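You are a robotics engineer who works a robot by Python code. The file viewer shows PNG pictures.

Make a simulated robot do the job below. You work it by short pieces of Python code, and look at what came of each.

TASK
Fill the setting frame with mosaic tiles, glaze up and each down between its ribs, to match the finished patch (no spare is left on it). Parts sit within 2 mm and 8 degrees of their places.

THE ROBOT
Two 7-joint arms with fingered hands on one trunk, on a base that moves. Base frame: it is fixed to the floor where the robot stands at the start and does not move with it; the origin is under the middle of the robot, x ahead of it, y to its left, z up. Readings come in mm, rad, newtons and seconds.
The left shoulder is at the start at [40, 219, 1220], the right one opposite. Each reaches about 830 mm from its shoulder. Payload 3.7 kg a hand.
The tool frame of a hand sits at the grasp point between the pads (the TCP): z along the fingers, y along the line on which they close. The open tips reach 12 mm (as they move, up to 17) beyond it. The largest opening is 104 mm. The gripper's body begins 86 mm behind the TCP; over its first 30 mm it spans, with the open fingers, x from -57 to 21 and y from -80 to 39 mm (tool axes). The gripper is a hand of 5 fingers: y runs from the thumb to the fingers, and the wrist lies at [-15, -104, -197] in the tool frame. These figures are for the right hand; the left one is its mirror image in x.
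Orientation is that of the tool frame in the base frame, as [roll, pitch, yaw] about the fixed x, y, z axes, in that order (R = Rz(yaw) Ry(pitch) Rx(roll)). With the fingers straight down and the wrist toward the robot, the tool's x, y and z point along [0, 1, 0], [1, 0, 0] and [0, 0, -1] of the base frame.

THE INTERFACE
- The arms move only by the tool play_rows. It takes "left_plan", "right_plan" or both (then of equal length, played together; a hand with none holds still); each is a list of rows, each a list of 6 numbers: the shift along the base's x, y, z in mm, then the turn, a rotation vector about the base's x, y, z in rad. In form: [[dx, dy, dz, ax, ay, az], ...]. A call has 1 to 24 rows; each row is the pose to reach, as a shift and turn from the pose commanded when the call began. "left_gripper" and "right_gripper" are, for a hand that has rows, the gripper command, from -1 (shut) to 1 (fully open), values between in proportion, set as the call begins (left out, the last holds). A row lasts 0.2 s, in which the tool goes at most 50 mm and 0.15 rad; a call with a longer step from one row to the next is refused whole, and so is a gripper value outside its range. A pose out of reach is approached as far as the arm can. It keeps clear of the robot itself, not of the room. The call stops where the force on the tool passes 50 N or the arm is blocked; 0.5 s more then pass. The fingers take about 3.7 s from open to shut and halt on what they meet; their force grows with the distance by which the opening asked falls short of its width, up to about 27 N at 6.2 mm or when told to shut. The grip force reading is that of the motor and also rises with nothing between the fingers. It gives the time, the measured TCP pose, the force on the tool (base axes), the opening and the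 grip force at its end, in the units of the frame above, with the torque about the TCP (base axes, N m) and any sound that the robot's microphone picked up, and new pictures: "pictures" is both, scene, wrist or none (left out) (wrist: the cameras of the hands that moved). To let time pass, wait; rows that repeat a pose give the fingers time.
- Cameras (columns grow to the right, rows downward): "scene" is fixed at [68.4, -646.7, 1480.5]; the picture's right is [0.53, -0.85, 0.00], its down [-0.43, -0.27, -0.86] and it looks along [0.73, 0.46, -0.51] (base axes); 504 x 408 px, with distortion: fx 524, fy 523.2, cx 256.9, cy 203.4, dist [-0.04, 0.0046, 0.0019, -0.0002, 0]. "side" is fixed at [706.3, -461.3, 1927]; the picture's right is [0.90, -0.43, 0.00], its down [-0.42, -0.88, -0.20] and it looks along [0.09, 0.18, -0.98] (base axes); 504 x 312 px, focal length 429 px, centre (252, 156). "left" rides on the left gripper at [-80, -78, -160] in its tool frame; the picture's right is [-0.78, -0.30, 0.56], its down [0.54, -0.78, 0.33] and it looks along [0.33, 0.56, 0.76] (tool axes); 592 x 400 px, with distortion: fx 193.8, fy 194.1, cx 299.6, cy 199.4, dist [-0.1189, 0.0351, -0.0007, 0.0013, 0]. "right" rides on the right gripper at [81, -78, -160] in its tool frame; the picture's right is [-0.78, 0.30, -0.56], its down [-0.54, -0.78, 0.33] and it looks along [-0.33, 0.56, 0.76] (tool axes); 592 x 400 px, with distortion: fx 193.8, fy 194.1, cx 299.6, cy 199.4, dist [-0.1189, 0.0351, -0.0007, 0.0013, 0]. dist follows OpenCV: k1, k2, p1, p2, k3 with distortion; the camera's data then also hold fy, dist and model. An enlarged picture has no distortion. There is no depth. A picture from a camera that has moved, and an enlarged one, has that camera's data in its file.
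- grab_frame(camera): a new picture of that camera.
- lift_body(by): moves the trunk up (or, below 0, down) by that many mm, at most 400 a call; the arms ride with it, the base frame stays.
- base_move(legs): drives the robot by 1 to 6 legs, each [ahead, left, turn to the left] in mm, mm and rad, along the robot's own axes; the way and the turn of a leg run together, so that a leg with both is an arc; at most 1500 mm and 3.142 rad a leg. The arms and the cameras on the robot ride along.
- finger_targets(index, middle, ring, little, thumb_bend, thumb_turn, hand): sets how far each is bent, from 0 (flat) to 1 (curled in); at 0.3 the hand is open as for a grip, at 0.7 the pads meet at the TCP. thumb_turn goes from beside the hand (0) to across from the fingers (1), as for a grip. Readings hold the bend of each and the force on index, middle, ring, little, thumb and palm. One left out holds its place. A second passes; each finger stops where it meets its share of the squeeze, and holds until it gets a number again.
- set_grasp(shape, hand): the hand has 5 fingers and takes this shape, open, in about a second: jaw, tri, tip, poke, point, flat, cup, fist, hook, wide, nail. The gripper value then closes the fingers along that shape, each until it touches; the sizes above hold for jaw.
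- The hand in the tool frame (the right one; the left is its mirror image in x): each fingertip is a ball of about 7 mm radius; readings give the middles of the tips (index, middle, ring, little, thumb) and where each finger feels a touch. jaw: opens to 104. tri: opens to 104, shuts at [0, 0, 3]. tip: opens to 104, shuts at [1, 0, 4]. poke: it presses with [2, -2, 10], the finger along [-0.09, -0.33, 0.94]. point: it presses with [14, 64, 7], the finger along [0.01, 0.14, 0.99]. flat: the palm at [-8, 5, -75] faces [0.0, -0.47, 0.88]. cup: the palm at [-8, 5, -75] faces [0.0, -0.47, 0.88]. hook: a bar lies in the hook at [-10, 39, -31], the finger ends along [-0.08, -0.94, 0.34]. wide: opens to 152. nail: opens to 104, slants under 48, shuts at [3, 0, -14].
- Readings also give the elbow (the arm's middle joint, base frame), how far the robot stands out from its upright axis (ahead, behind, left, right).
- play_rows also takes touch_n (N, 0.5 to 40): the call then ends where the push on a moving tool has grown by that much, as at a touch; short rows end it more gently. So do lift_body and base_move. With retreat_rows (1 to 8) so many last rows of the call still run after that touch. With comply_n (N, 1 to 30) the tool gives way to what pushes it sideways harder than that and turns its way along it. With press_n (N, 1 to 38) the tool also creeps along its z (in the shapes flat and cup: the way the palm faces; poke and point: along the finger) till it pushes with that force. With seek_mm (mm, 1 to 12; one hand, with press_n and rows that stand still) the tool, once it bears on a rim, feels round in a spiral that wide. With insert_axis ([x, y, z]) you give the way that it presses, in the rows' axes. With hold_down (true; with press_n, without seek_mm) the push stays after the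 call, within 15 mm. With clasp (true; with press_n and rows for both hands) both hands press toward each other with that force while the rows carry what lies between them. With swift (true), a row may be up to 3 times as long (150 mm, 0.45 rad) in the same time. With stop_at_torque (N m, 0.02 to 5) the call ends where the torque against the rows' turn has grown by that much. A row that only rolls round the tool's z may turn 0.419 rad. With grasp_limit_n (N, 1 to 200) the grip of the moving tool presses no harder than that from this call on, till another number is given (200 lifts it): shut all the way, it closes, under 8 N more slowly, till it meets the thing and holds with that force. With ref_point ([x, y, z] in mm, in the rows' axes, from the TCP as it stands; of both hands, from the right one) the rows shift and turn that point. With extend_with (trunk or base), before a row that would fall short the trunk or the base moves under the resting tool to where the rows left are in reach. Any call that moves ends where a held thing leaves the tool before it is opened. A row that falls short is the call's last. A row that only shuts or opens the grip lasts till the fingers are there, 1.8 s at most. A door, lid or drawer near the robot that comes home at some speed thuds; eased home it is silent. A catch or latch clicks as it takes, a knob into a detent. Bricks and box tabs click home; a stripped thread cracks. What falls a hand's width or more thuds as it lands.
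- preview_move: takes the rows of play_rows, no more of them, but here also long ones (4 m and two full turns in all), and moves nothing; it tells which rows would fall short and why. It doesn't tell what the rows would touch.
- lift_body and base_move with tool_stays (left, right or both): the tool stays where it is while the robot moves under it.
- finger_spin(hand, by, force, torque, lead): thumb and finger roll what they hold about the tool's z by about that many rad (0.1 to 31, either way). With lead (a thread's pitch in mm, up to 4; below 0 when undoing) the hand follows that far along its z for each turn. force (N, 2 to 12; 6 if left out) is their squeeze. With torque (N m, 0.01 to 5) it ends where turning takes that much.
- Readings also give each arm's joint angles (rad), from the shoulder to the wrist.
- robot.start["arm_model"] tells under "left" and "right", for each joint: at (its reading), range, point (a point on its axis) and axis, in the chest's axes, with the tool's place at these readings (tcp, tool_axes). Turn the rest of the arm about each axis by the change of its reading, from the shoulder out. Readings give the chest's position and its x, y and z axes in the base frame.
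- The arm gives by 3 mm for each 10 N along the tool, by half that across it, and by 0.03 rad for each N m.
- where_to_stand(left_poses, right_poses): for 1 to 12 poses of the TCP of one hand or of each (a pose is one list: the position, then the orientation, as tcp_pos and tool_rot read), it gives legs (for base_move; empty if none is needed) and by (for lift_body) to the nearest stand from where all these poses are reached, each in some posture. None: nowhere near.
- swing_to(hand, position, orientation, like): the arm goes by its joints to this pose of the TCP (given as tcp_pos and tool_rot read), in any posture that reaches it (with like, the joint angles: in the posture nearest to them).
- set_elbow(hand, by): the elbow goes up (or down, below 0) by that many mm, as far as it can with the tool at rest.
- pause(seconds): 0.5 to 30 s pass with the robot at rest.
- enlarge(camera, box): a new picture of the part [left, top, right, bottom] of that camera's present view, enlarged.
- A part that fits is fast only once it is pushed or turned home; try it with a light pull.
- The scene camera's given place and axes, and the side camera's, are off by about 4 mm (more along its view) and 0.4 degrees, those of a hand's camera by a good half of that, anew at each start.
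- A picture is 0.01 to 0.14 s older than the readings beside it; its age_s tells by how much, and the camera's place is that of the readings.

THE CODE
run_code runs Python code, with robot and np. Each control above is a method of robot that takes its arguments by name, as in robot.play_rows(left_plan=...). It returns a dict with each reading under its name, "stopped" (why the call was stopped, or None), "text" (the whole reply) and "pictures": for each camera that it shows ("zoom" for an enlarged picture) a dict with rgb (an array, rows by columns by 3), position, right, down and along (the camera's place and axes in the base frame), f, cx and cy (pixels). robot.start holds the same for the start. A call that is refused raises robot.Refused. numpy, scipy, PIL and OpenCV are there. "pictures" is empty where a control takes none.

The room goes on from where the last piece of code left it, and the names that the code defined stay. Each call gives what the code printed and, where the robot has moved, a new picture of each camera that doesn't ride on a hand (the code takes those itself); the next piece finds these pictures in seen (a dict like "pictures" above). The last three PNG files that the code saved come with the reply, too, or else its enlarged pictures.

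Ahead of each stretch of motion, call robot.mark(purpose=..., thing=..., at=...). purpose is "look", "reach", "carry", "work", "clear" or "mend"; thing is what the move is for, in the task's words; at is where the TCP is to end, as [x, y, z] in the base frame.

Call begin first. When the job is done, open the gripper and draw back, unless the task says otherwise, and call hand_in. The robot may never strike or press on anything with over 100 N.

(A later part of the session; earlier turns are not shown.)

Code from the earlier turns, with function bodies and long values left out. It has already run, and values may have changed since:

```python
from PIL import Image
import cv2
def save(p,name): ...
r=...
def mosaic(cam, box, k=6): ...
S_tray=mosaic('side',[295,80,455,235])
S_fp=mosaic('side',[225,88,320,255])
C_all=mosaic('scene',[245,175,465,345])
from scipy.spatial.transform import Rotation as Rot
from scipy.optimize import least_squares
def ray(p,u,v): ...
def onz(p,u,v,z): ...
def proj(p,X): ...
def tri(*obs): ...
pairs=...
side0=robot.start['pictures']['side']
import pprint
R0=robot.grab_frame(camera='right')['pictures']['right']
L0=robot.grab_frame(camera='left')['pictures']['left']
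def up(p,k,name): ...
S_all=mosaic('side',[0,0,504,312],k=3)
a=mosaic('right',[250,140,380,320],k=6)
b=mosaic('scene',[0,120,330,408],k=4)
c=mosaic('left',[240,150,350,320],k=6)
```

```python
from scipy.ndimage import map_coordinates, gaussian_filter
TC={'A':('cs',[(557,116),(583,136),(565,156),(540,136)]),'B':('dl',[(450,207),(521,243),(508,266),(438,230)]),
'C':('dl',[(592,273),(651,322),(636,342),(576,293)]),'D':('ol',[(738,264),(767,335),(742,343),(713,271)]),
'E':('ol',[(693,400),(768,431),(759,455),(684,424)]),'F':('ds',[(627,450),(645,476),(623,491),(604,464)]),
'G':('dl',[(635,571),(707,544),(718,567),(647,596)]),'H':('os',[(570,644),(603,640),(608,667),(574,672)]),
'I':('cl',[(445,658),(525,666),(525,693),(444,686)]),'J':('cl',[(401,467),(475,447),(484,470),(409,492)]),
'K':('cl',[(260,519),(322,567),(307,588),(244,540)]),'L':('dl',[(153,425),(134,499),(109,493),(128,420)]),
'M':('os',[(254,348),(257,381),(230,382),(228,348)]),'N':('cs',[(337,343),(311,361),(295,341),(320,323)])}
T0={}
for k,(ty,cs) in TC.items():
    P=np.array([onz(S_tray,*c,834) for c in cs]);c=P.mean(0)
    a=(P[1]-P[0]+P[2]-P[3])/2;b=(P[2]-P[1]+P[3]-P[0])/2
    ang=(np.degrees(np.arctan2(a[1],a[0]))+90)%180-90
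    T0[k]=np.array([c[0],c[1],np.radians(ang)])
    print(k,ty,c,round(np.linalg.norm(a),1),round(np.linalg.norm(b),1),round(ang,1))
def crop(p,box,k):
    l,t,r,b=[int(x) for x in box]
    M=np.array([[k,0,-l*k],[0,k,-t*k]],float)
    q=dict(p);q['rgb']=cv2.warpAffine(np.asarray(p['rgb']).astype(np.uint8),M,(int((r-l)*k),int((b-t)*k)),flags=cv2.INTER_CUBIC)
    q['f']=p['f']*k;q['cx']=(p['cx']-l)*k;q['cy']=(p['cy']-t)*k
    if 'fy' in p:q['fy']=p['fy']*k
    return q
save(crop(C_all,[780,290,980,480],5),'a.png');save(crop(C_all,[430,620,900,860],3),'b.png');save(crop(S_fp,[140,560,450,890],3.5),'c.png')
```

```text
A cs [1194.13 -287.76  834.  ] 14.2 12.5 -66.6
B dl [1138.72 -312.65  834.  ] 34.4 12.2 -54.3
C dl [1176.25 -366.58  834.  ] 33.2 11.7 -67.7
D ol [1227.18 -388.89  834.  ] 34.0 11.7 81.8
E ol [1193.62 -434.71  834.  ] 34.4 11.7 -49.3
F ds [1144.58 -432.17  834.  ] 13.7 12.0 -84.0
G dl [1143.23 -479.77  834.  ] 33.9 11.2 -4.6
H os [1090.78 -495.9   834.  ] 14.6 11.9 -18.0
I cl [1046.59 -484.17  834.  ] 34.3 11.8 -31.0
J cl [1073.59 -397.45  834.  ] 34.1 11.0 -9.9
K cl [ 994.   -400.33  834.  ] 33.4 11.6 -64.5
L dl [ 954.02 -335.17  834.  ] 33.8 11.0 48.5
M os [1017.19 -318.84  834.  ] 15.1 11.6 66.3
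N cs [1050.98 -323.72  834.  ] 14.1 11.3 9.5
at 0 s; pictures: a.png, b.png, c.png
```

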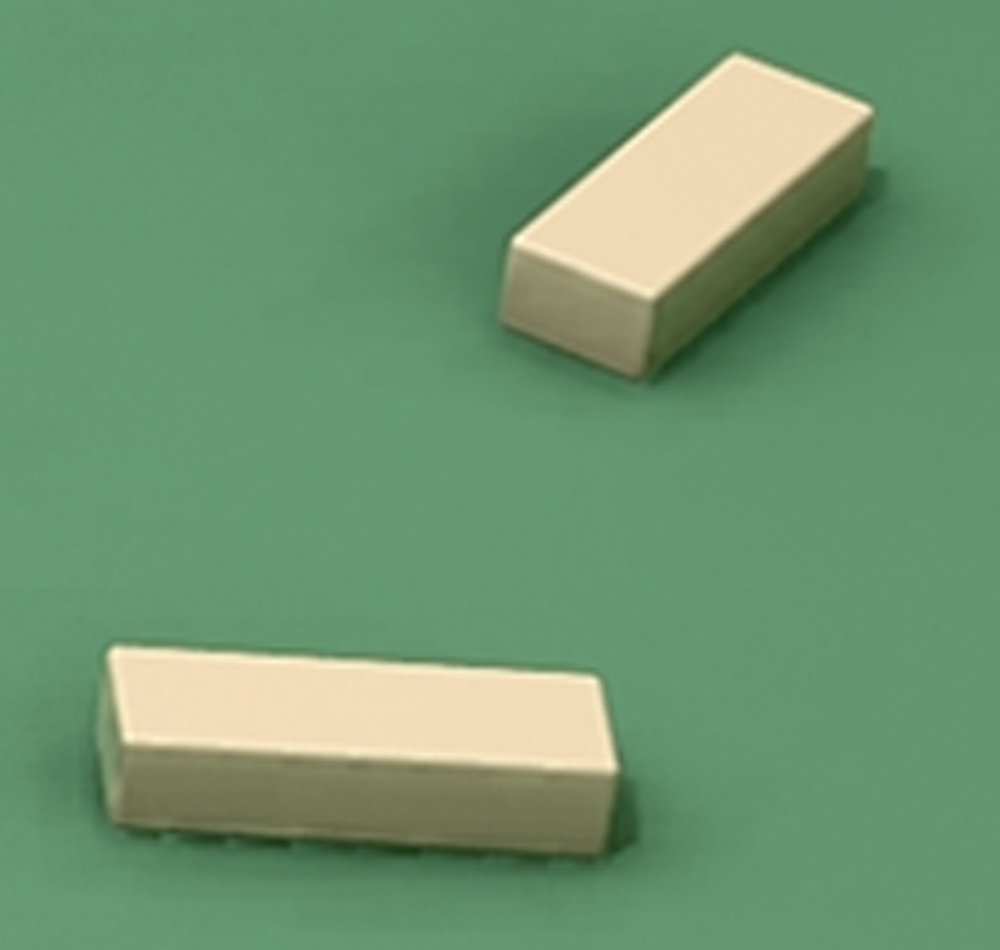

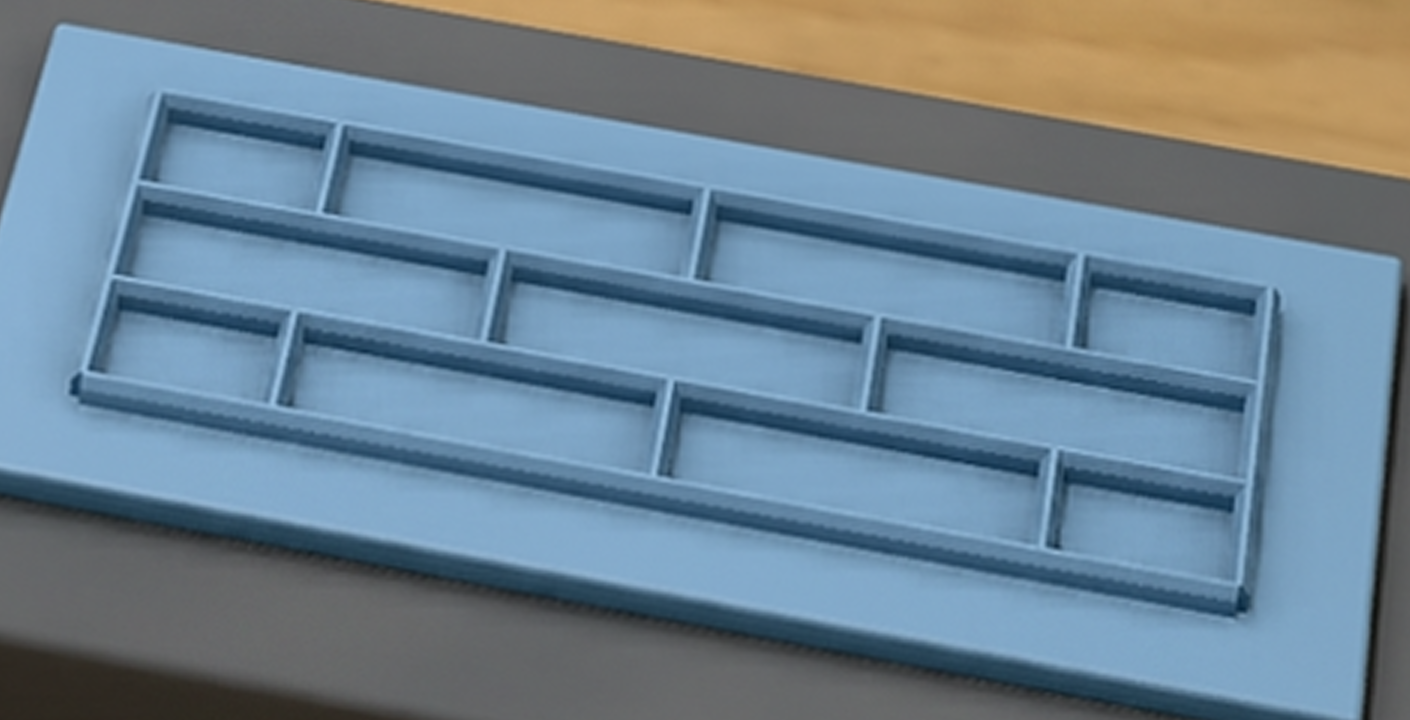

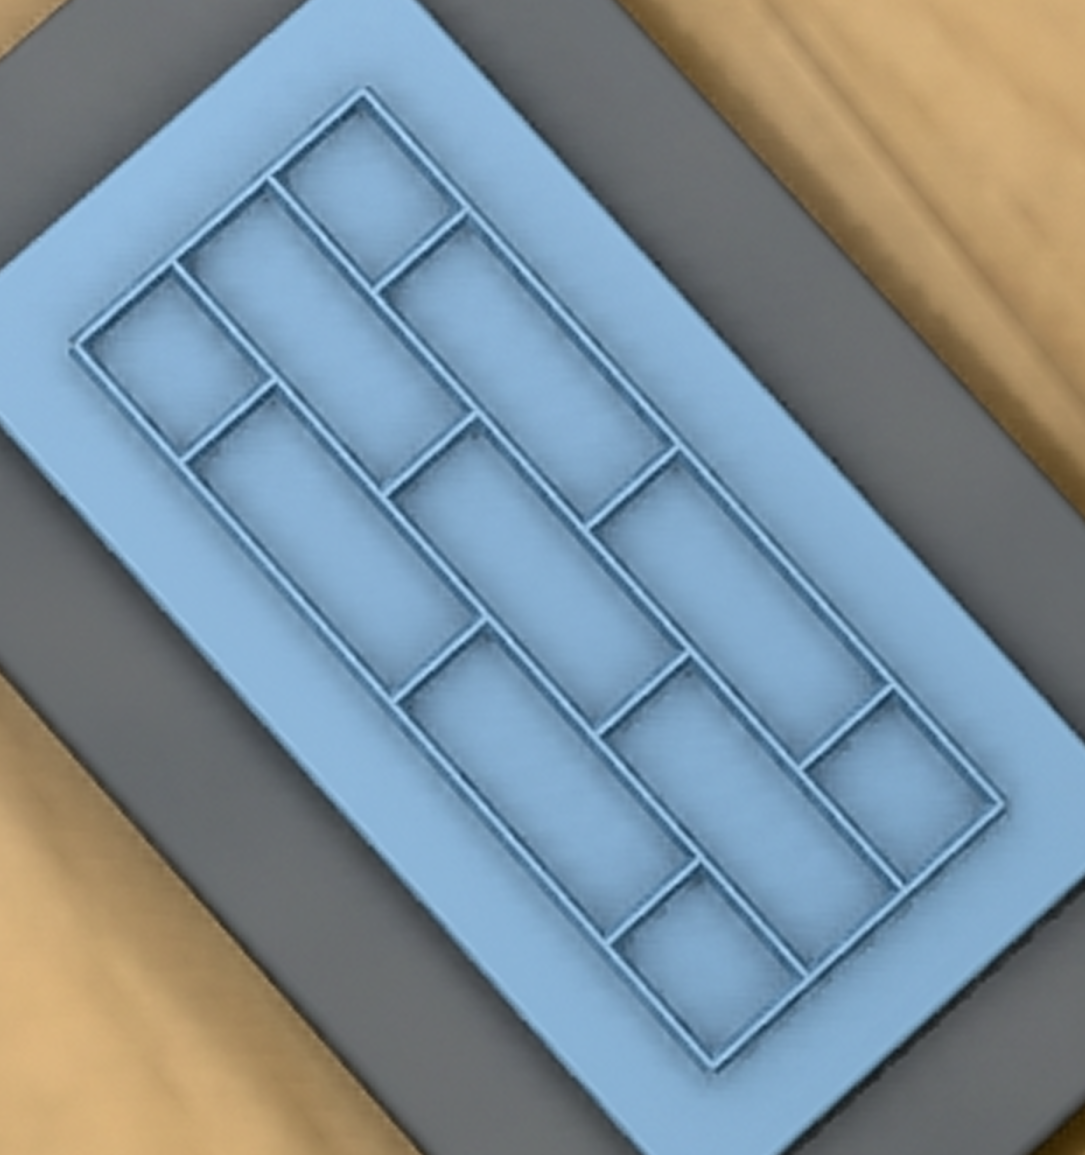

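```python
ca=crop(C_all,[780,290,980,480],5);cb=crop(C_all,[430,620,900,860],3);cc=crop(S_fp,[140,560,450,890],3.5)
# ridge junctions: (i along length in half pitches -3..3 left->right, j across -1.5..1.5 far=+)
Js={(-3,1.5):(365,91),(-2,1.5):(467,211),(0,1.5):(678,447),(2,1.5):(892,684),(3,1.5):(1001,803),
(-3,.5):(270,177),(-2,.5):(375,292),(-1,.5):(477,411),(0,.5):(586,528),(1,.5):(690,649),(2,.5):(799,768),(3,.5):(907,888),
(-3,-.5):(173,260),(-2,-.5):(277,379),(-1,-.5):(384,495),(0,-.5):(487,618),(1,-.5):(595,735),(2,-.5):(701,857),(3,-.5):(810,976),
(-3,-1.5):(76,346),(-2,-1.5):(182,462),(0,-1.5):(393,701),(2,-1.5):(605,943),(3,-1.5):(712,1067)}
Jc={(-3,1.5):(157,93),(-2,1.5):(339,124),(0,1.5):(708,189),(2,1.5):(1082,256),(3,1.5):(1272,289),
(-3,.5):(135,182),(-1,.5):(502,249),(1,.5):(877,316),(3,.5):(1262,385),(-3,-.5):(110,275),(-2,-.5):(294,310),(0,-.5):(671,378),(2,-.5):(1055,448),(3,-.5):(1250,484),(-3,-1.5):(84,372),(3,-1.5):(1239,587)}
for J,p in ((Js,cc),(Jc,cb)):
    ij=np.array(list(J.keys()));P=np.array([onz(p,*v,846)[:2] for v in J.values()])
    A=np.c_[ij,np.ones(len(ij))];s=np.linalg.lstsq(A,P,rcond=None)[0]
    print(s,np.linalg.norm(s[0]),np.linalg.norm(s[1]),np.degrees(np.arctan2(s[0,1],s[0,0])),np.degrees(np.arctan2(s[1,1],s[1,0])),np.abs(A@s-P).max())
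def height(p,top,bot,ztop):
    X=onz(p,*top,ztop)
    r=least_squares(lambda h:proj(p,X-[0,0,h[0]])-bot,[5]);return r.x[0]
print('tile h',height(ca,(652,298),(645,378),834),height(ca,(514,241),(502,322),834),height(ca,(616,770),(605,853),834),height(ca,(127,741),(115,823),834))
P=[onz(ca,*c,834) for c in [(108,648),(598,677),(617,771),(126,742)]];print([np.linalg.norm(P[i]-P[i-1]) for i in range(4)])
P=[onz(ca,*c,834) for c in [(512,241),(737,53),(873,108),(652,299)]];print([np.linalg.norm(P[i]-P[i-1]) for i in range(4)])
print('block',height(C_all,(946,930),(942,969),838.5))
th=np.radians(11.2);N_=np.array([np.cos(th),np.sin(th),0]);T_=np.array([-np.sin(th),np.cos(th),0])
for uv in [(1060,935),(1492,568)]:
    X=onz(S_all,*uv,822);print('wall',X,X@N_,X@T_)
for uv in [(850,915),(820,935)]:
    X=onz(S_all,*uv,0);print('panel floor',X,X@N_,X@T_)
X=onz(a,105,608,0);print('panel foot',X,X@N_,X@T_);X=onz(a,20,1110,0);print('wall foot',X,X@N_,X@T_)
X=onz(C_all,1300,143,822);print('back wall',X,X@N_,X@T_)
def pose(x,y,z,psi): return [x,y,z,np.pi,0,np.pi/2+np.radians(psi)]
r=robot.where_to_stand(right_poses=[pose(1227,-388,825,-8),pose(1194,-434,825,41),pose(1194,-287,825,23),pose(792,-407,840,16),pose(792,-407,900,16)]);print(r['text'])
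```

```text
[[   5.15  -18.22]
 [  14.84    4.19]
 [ 792.64 -408.4 ]] 18.936557340575376 15.418030086048333 -74.20341870932943 15.760283582655546 0.31731699188674156
[[   5.28  -18.42]
 [  14.8     4.28]
 [ 792.16 -404.89]] 19.158128801776254 15.402418458925151 -73.99157543721708 16.141055402458097 0.27301041426756
tile h 7.157456793616486 7.348115670568151 7.272240764458265 7.237222138371484
[np.float64(11.636079530434007), np.float64(34.419797044031775), np.float64(11.595714971566741), np.float64(34.18484277737612)]
[np.float64(11.611765828077978), np.float64(34.41731186411441), np.float64(11.405933310551795), np.float64(34.39297786607749)]
block 15.031427208052037
wall [ 858.85 -717.    822.  ] 703.2253004186306 -870.1625891303165
wall [1338.23 -613.28  822.  ] 1193.628346186404 -861.5300319717022
panel floor [ 714.86 -753.39    0.  ] 554.9073627845013 -877.8868067105352
panel floor [ 664.23 -759.18    0.  ] 504.1203479270835 -873.7374332972516
Traceback (most recent call last):
  File "code7", line 26, in <module>
    X=onz(a,105,608,0);print('panel foot',X,X@N_,X@T_);X=onz(a,20,1110,0);print('wall foot',X,X@N_,X@T_)
  File "code3", line 9, in onz
    o,d=ray(p,u,v);return o+d*(z-o[2])/d[2]
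        ~~~^^^^^^^
  File "code3", line 6, in ray
    d=np.array(p['along'])+np.array(p['right'])*(u-p['cx'])/p['f']+np.array(p['down'])*(v-p['cy'])/p.get('fy',p['f'])
               ~^^^^^^^^^
IndexError: only integers, slices (`:`), ellipsis (`...`), numpy.newaxis (`None`) and integer or boolean arrays are valid indices
at 0 s; pictures: none, as the robot has not moved
```

```python
Ra=mosaic('right',[0,20,380,400],k=3);save(Ra,'a.png')
X=onz(C_all,1300,143,822);print('back wall',X,X@N_,X@T_)
def pose(x,y,z,psi): return [x,y,z,np.pi,0,np.pi/2+np.radians(psi)]
for ps in ([pose(1227,-388,825,-8),pose(1194,-434,825,41),pose(1194,-287,825,23),pose(792,-407,840,16),pose(792,-407,900,16)],[pose(1227,-388,825,-8)],[pose(792,-407,840,16)]):
    r=robot.where_to_stand(right_poses=ps);print(r['text'])
```

```text
back wall [1310.73 -477.31  822.  ] 1193.059627808108 -722.809436605516
legs: [[525.0, -150.0, 0.0], [0.0, 0.0, 1.047]]
by: 0.0
legs: [[525.0, -75.0, 0.0], [0.0, 0.0, 0.524]]
by: -100.0
legs: [[225.0, -150.0, 0.0]]
by: 0.0
at 0 s; pictures: scene, side, a.png
```

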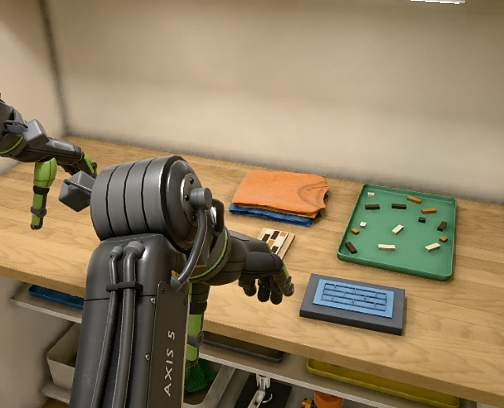

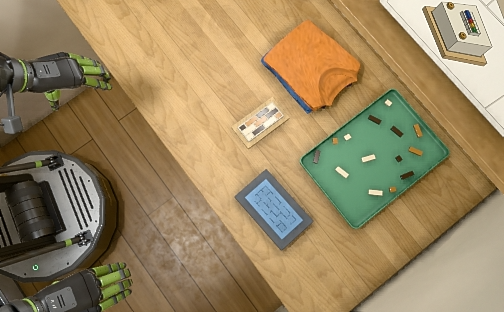

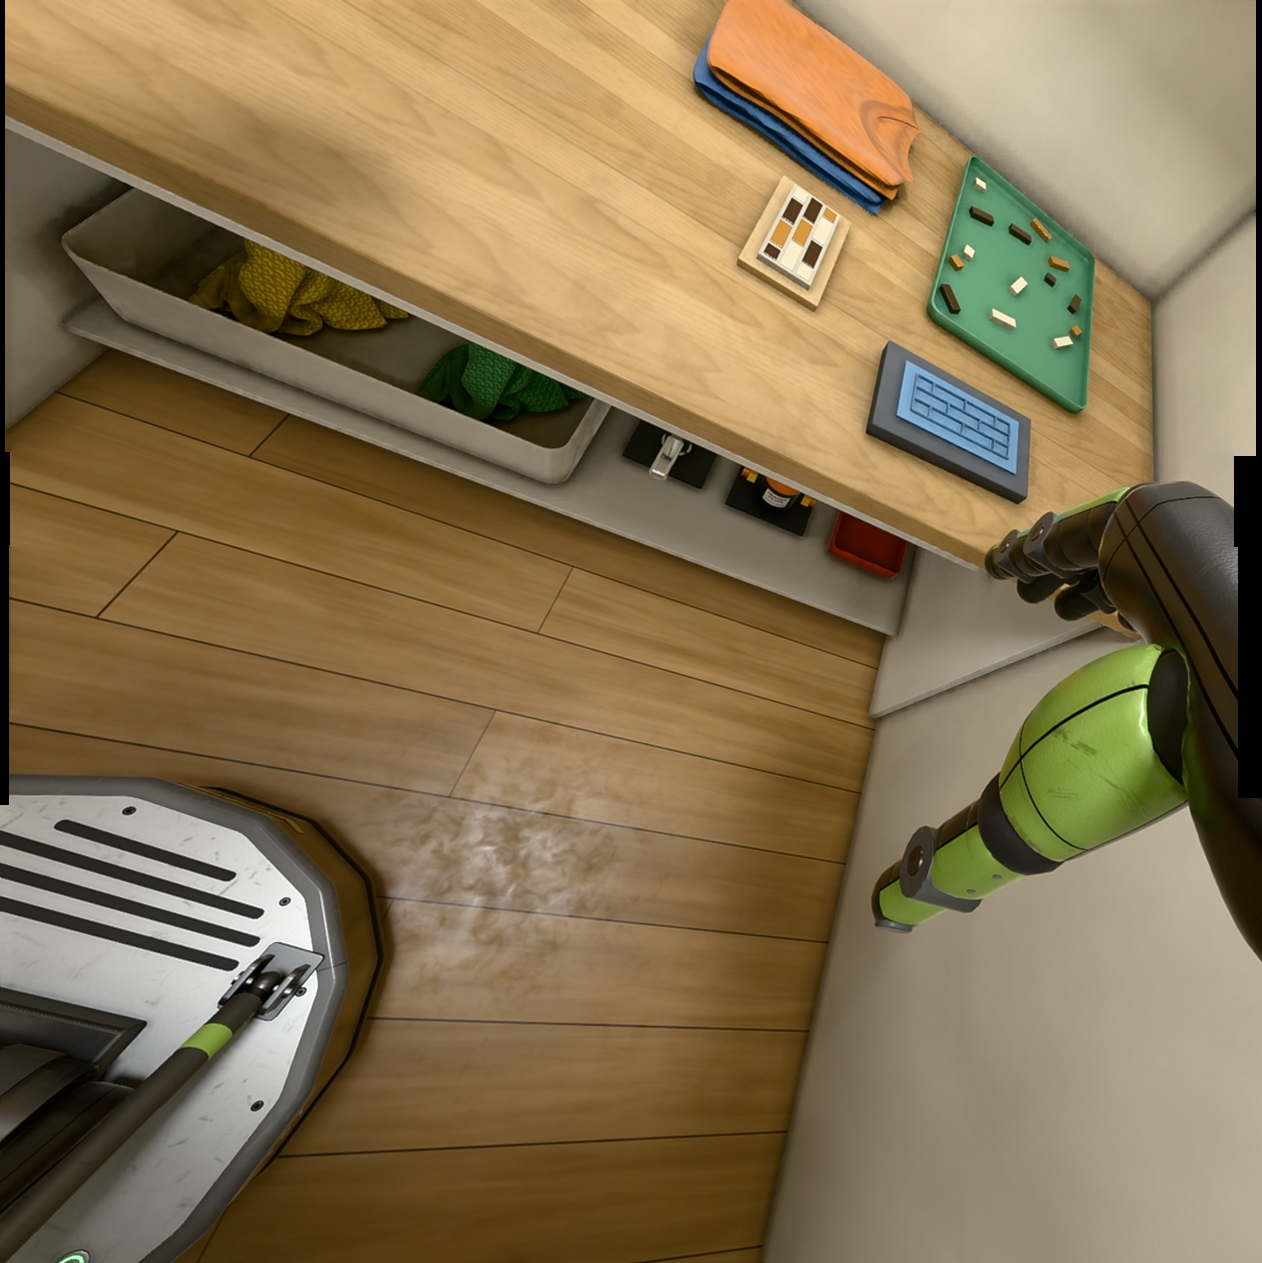

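```python
Cb=mosaic('scene',[0,120,330,408],k=4)
def nt(X):return np.array([X@N_,X@T_,X[2]])
X,e=tri((Ra,63,322),(Cb,160,1095));print('low shelf left corner',nt(X),e)
def ont(p,u,v,t):
    o,d=ray(p,u,v);return o+d*(t-o@T_)/(d@T_)
tl=X@T_
print('upper shelf',nt(ont(Cb,46,727,tl)))
print('panel foot',nt(onz(Ra,870,716,0)),nt(onz(Ra,765,1250,0)))
print('low shelf right',nt(ont(Ra,893,636,-850)))
print('table far left corner',nt(onz(Cb,280,66,822)))
print('basket',nt(tri((Ra,64,240),(Cb,193,945))[0]))
for uv in [(384,935),(372,1010),(300,815),(210,787),(270,1165)]: print('base',onz(Ra,*uv,60),onz(Ra,*uv,120))
print('strut foot',tri((Ra,268,988),(S_all,250,713)))
print('screw',tri((Ra,284,901),(S_all,288,664)),tri((Ra,129,810),(S_all,266,543)))
La=mosaic('left',[150,0,592,400],k=3);save(La,'b.png')
print(robot.start['arm_model']['left'])
```

```text
low shelf left corner [807.54 484.79  19.42] [array([-0.48,  0.59,  0.31]), array([ 0.48, -0.59, -0.31])]
upper shelf [808.15 484.79 427.54]
panel foot [ 622.05 -847.88    0.  ] [-250.95 -886.71    0.  ]
low shelf right [ 820.78 -850.     19.08]
table far left corner [1171.92  468.61  822.  ]
basket [837.42 430.54 188.71]
base [ 166.36 -199.25   60.  ] [ 174.34 -205.25  120.  ]
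base [  91.91 -243.17   60.  ] [ 103.66 -246.95  120.  ]
base [258.1  -28.17  60.  ] [261.44 -42.81 120.  ]
base [254.56  67.09  60.  ] [258.08  47.63 120.  ]
base [ -57.88 -255.36   60.  ] [ -38.56 -258.53  120.  ]
strut foot (array([ 117.37, -155.97,  211.19]), [array([0.19, 1.15, 0.14]), array([-0.19, -1.15, -0.14])])
screw (array([ 191.99, -118.99,  231.94]), [array([-0.03, -2.15, -0.42]), array([0.03, 2.15, 0.42])]) (array([226.69,  38.93, 244.  ]), [array([ 0.76, -2.25, -0.88]), array([-0.76,  2.25,  0.88])])
{'at': [1.32697, 0.19303, -1.16623, 1.72892, 0.71384, -1.80223, 1.24337], 'range': [[-1.15192, 2.96706], [-0.40143, 2.56563], [-2.56563, 2.56563], [0.03491, 2.51327], [-2.86234, 2.86234], [-2.00713, 2.00713], [-3.00197, 3.00197]], 'point': [[37.4, 153.0, 0.4], [37.5, 221.5, 0.2], [128.1, 239.7, -22.2], [345.0, 264.2, -67.6], [375.2, 178.9, -36.1], [397.5, -4.4, 38.5], [430.7, -4.4, -5.3]], 'axis': [[0.0, -1.0, 0.002], [0.2394, 0.0019, 0.9709], [-0.9529, -0.1913, 0.2353], [-0.1468, -0.3882, -0.9098], [-0.1121, 0.9204, -0.3746], [-0.7544, -0.3242, -0.5708], [-0.6038, 0.0017, 0.7971]], 'slides': [False, False, False, False, False, False, False], 'tcp': [502.4, -19.8, -158.4], 'tool_axes': [[-0.0011, 1.0, -0.003], [1.0, 0.0011, 0.0025], [0.0025, -0.003, -1.0]]}
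at 0 s; pictures: b.png
```

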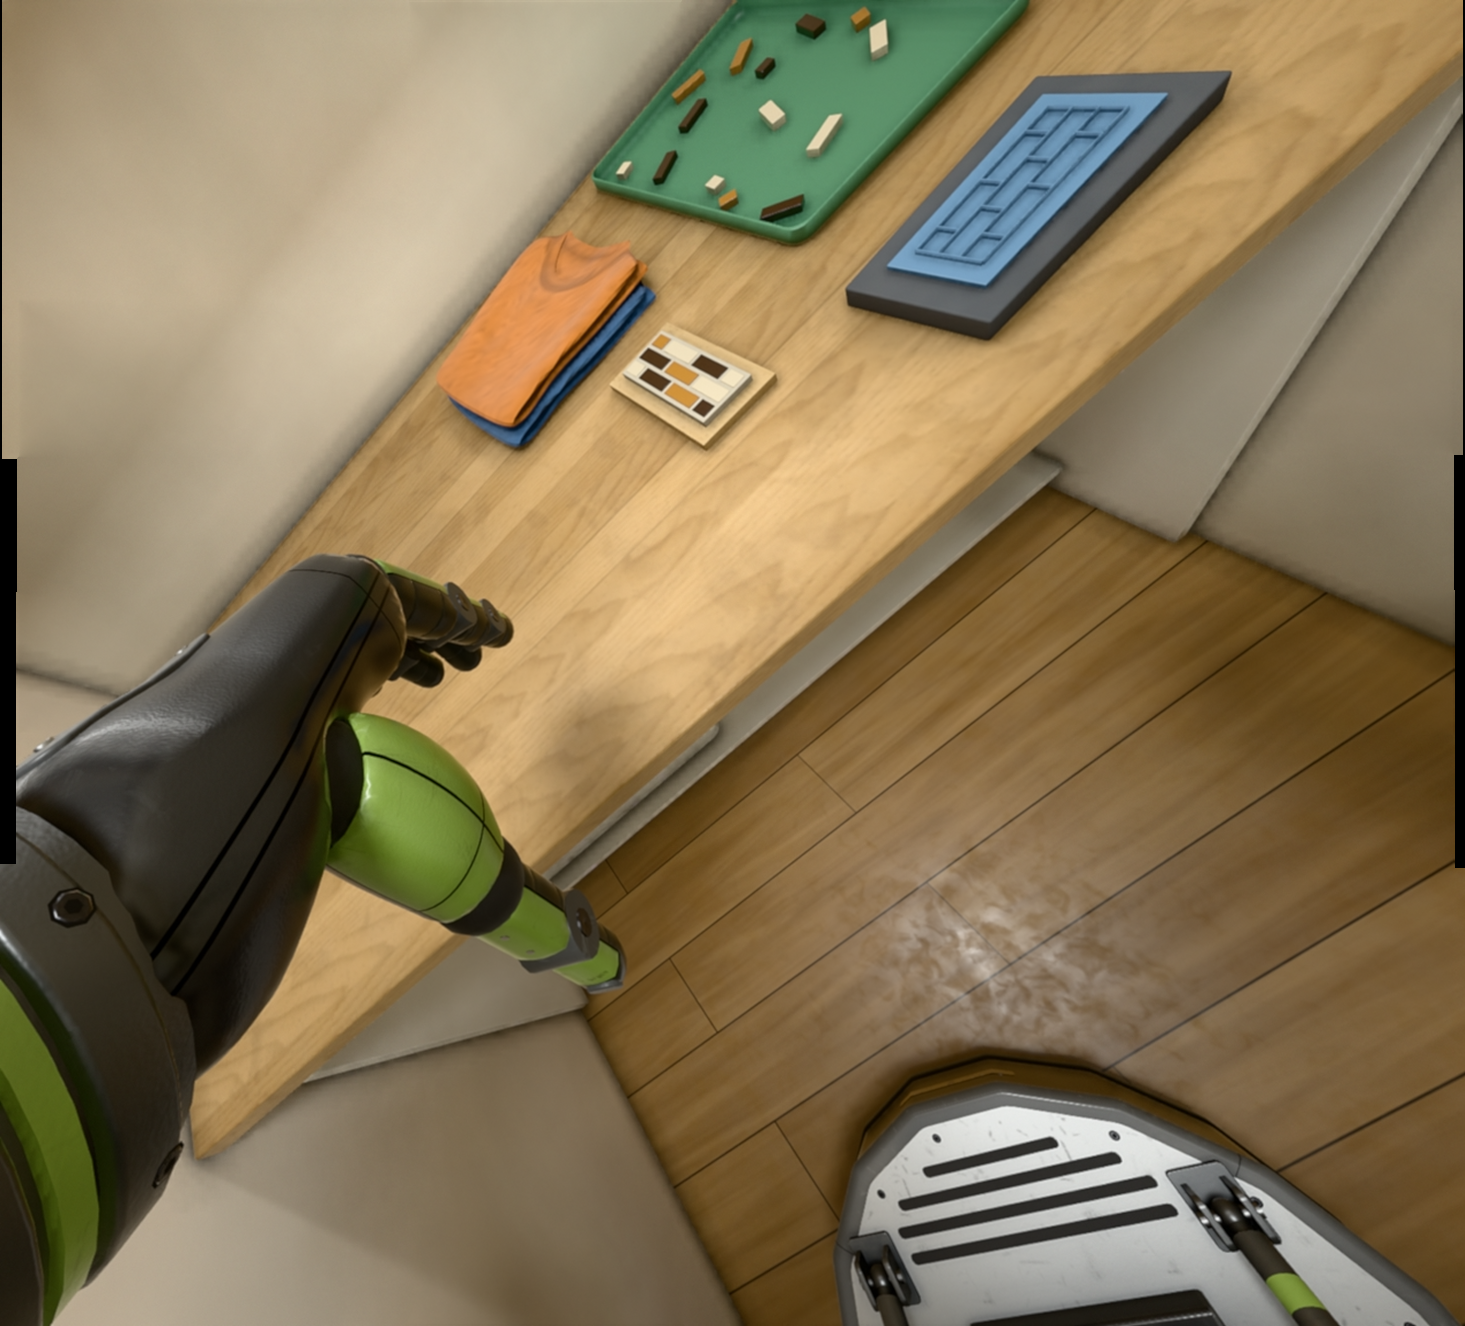

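```python
a=mosaic('scene',[10,65,90,125],k=6);b=mosaic('scene',[160,200,240,260],k=6)
ia=crop(a,[80,120,300,340],4)['rgb'];ib=crop(b,[150,110,370,330+20],4)['rgb'][:880]
Image.fromarray(np.hstack([ia,ib])).save('a.png')
c=mosaic('side',[60,255,140,305],k=6);d=mosaic('side',[35,60,118,112],k=6)
Image.fromarray(np.vstack([crop(c,[0,0,500,310],2.5)['rgb'],crop(d,[0,0,500,310],2.5)['rgb']])).save('b.png')
```

```text
at 0 s; pictures: a.png, b.png
```

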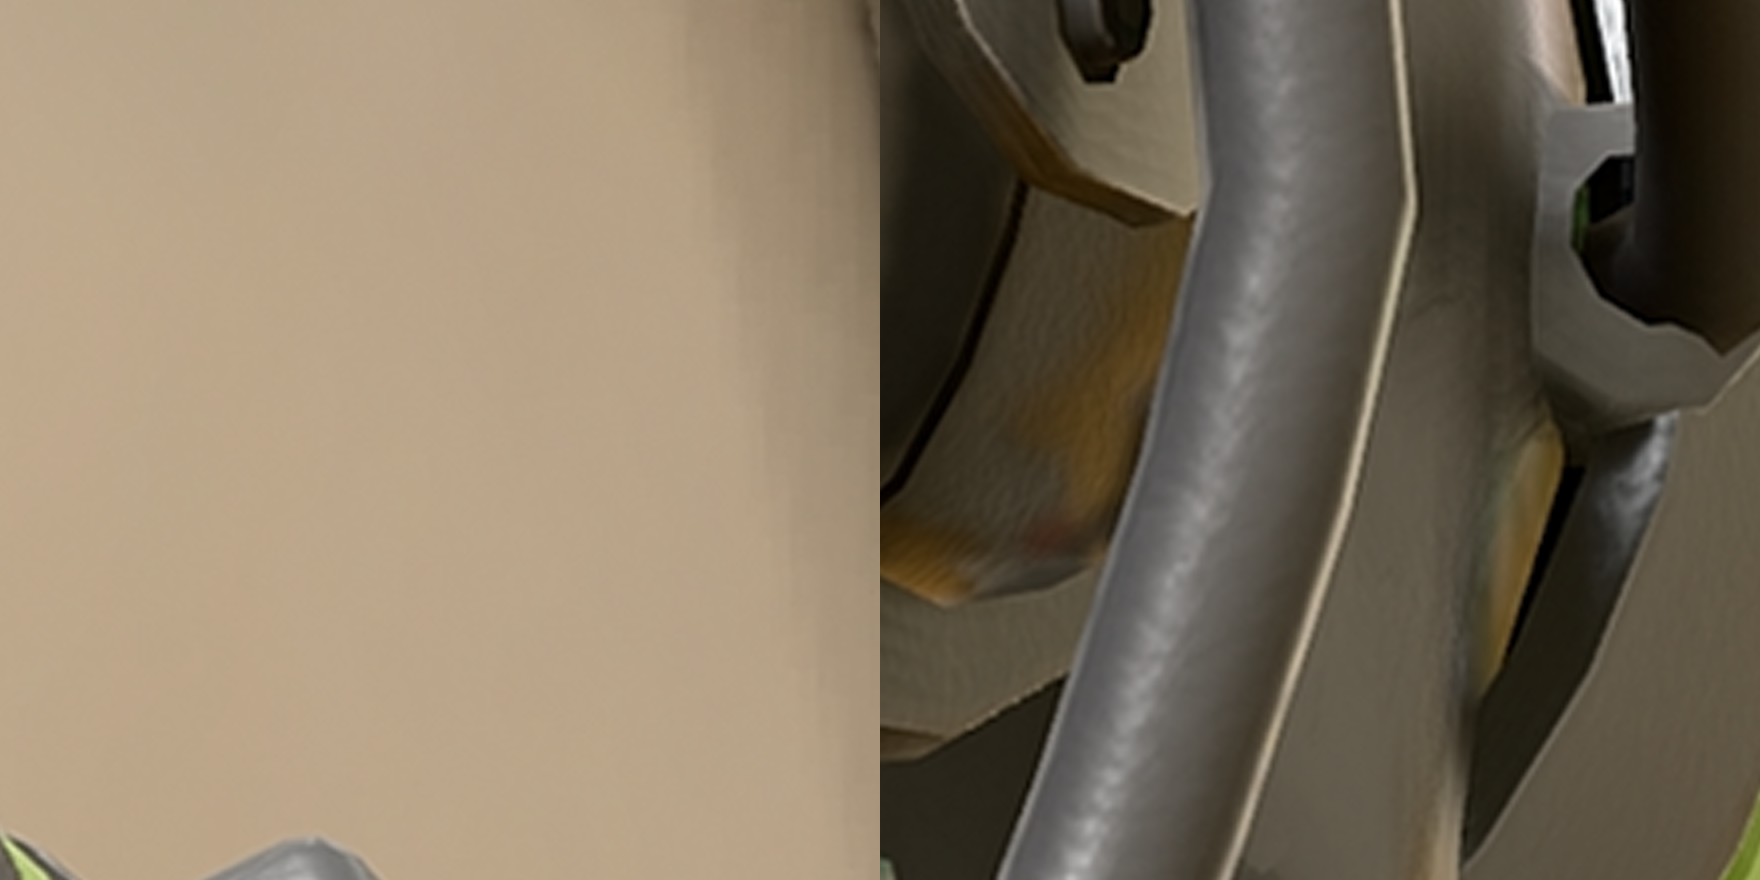

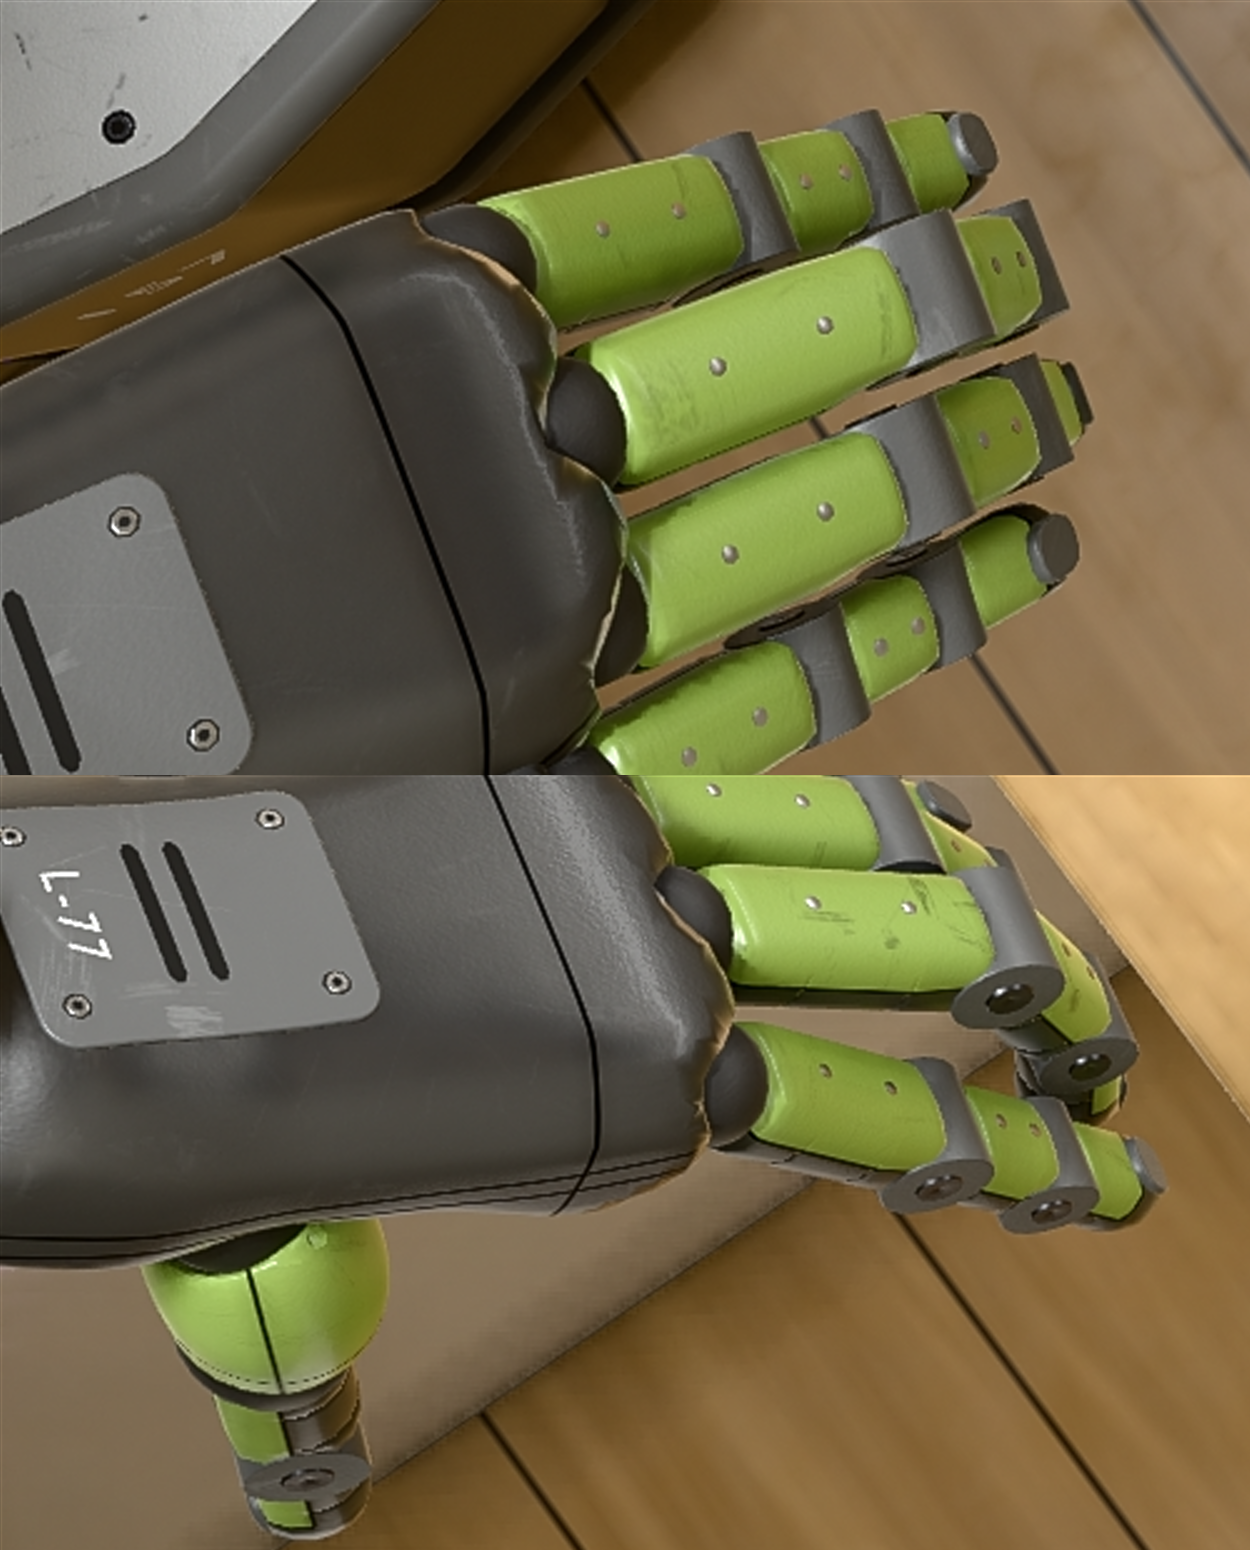

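```python
def projd(p,X):
    X=np.asarray(X,float)-p['position'];z=X@p['along'];x=(X@p['right'])/z;y=(X@p['down'])/z
    if 'dist' in p:
        k1,k2,p1,p2,k3=p['dist'];r2=x*x+y*y;s=1+k1*r2+k2*r2*r2
        x,y=x*s+2*p1*x*y+p2*(r2+2*x*x),y*s+p1*(r2+2*y*y)+2*p2*x*y
    return np.stack([p['cx']+p['f']*x,p['cy']+p.get('fy',p['f'])*y],-1)
def lookat(cam,X,k=6):
    p=robot.grab_frame(camera=cam)['pictures'][cam];H,W=p['rgb'].shape[:2]
    u,v=projd(p,X);bw,bh=W/k,H/k
    l=int(np.clip(u-bw/2,0,W-bw-1));t=int(np.clip(v-bh/2,0,H-bh-1))
    return robot.enlarge(camera=cam,box=[l,t,int(round(l+bw)),int(round(t+bh))])['pictures']['zoom']
def around(p,X,h,k):
    u,v=proj(p,X);return crop(p,[int(u)-h,int(v)-h,int(u)+h,int(v)+h],k)
def RT(s,h='right'): return Rot.from_euler('xyz',s[h+'_tool_rot']).as_matrix(),np.array(s[h+'_tcp_pos'],float)
ims=[]
for h in ('left','right'):
    R,p=RT(robot.start,h);X=p+R@np.array(robot.start[h+'_fingertips'][4])
    ims.append(around(lookat('scene',X),X,100,4)['rgb'])
Image.fromarray(np.hstack(ims)).save('a.png')
AM=robot.start['arm_model']
def fk(q,h='right'):
    m=AM[h];R=np.eye(3);t=np.zeros(3);pts=[]
    for i in range(7):
        p=np.array(m['point'][i]);pts.append(R@p+t)
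        Ri=cv2.Rodrigues(np.array(m['axis'][i])*(q[i]-m['at'][i]))[0]
        t=R@(p-Ri@p)+t;R=R@Ri
    return R@np.array(m['tool_axes']).T,R@np.array(m['tcp'])+t,np.array(pts)
def Rdown(psi): return Rot.from_euler('xyz',[np.pi,0,np.pi/2+np.radians(psi)]).as_matrix()
def ik(P,R,stand,q0=None,h='right',marg=0.1):
    x,y,hd,zc=stand;Rb=Rot.from_euler('z',hd).as_matrix()
    Pc=Rb.T@(np.array(P)-[x,y,zc]);Rc=Rb.T@R
    rg=np.array(AM[h]['range']);q0=np.array(AM[h]['at']) if q0 is None else q0
    def f(q):
        Rq,pq,_=fk(q,h);return np.r_[pq-Pc,200*cv2.Rodrigues(Rq@Rc.T)[0].ravel(),0.3*(q-q0)]
    s=least_squares(f,np.clip(q0,rg[:,0]+marg+1e-3,rg[:,1]-marg-1e-3),bounds=(rg[:,0]+marg,rg[:,1]-marg),max_nfev=60)
    pts=fk(s.x,h)[2]@Rb.T+[x,y,zc]
    return s.x,np.linalg.norm(s.fun[:6]),pts
for k,v in T0.items():
    psi=(np.degrees(v[2])+90+90-10)%180-90+10
    out=[]
    for ps in (psi,psi+180 if psi<10 else psi-180):
        w=np.r_[v[:2],835]+Rdown(ps)@[-15,-104,-197];out+= [round(ps),nt(w)]
    print(k,TC[k][0],nt(np.r_[v[:2],0]),*out)
print('frame',nt(np.array([792,-407,850.])),nt(np.array([792,-407,850])+Rdown(16)@[-15,-104,-197]))
```

```text
A cs [1115.5  -514.22    0.  ] 23 [1017.04 -550.91 1032.  ] -157 [1213.96 -477.52 1032.  ]
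B dl [1056.3  -527.88    0.  ] 36 [ 967.85 -584.6  1032.  ] -144 [1144.75 -471.16 1032.  ]
C dl [1082.64 -588.07    0.  ] 22 [ 983.46 -622.77 1032.  ] -158 [1181.82 -553.36 1032.  ]
D ol [1128.27 -619.85    0.  ] -8 [1025.18 -599.52 1032.  ] 172 [1231.36 -640.18 1032.  ]
E ol [1086.45 -658.27    0.  ] 41 [1003.36 -722.6  1032.  ] -139 [1169.54 -593.95 1032.  ]
F ds [1038.84 -646.26    0.  ] 6 [ 933.91 -651.75 1032.  ] 186 [1143.77 -640.77 1032.  ]
G dl [1028.27 -692.69    0.  ] 85 [1014.37 -796.84 1032.  ] -95 [1042.16 -588.54 1032.  ]
H os [ 973.68 -698.32    0.  ] 72 [ 935.96 -796.4  1032.  ] -108 [1011.4  -600.25 1032.  ]
I cl [ 932.61 -678.24    0.  ] 59 [ 873.82 -765.32 1032.  ] -121 [ 991.41 -591.15 1032.  ]
J cl [ 975.94 -598.41    0.  ] 80 [ 952.56 -700.85 1032.  ] -100 [ 999.33 -495.97 1032.  ]
K cl [ 897.31 -585.78    0.  ] 26 [ 800.27 -626.06 1032.  ] -154 [ 994.36 -545.49 1032.  ]
L dl [ 870.75 -514.1     0.  ] -41 [ 795.79 -440.46 1032.  ] 139 [ 945.71 -587.73 1032.  ]
M os [ 935.89 -510.34    0.  ] -24 [ 842.04 -463.1  1032.  ] 156 [1029.75 -557.58 1032.  ]
N cs [ 968.09 -521.69    0.  ] 99 [ 979.98 -626.09 1032.  ] -81 [ 956.2  -417.29 1032.  ]
frame [ 697.86 -553.08  850.  ] [ 595.48 -576.73 1047.  ]
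at 0 s; pictures: a.png
```

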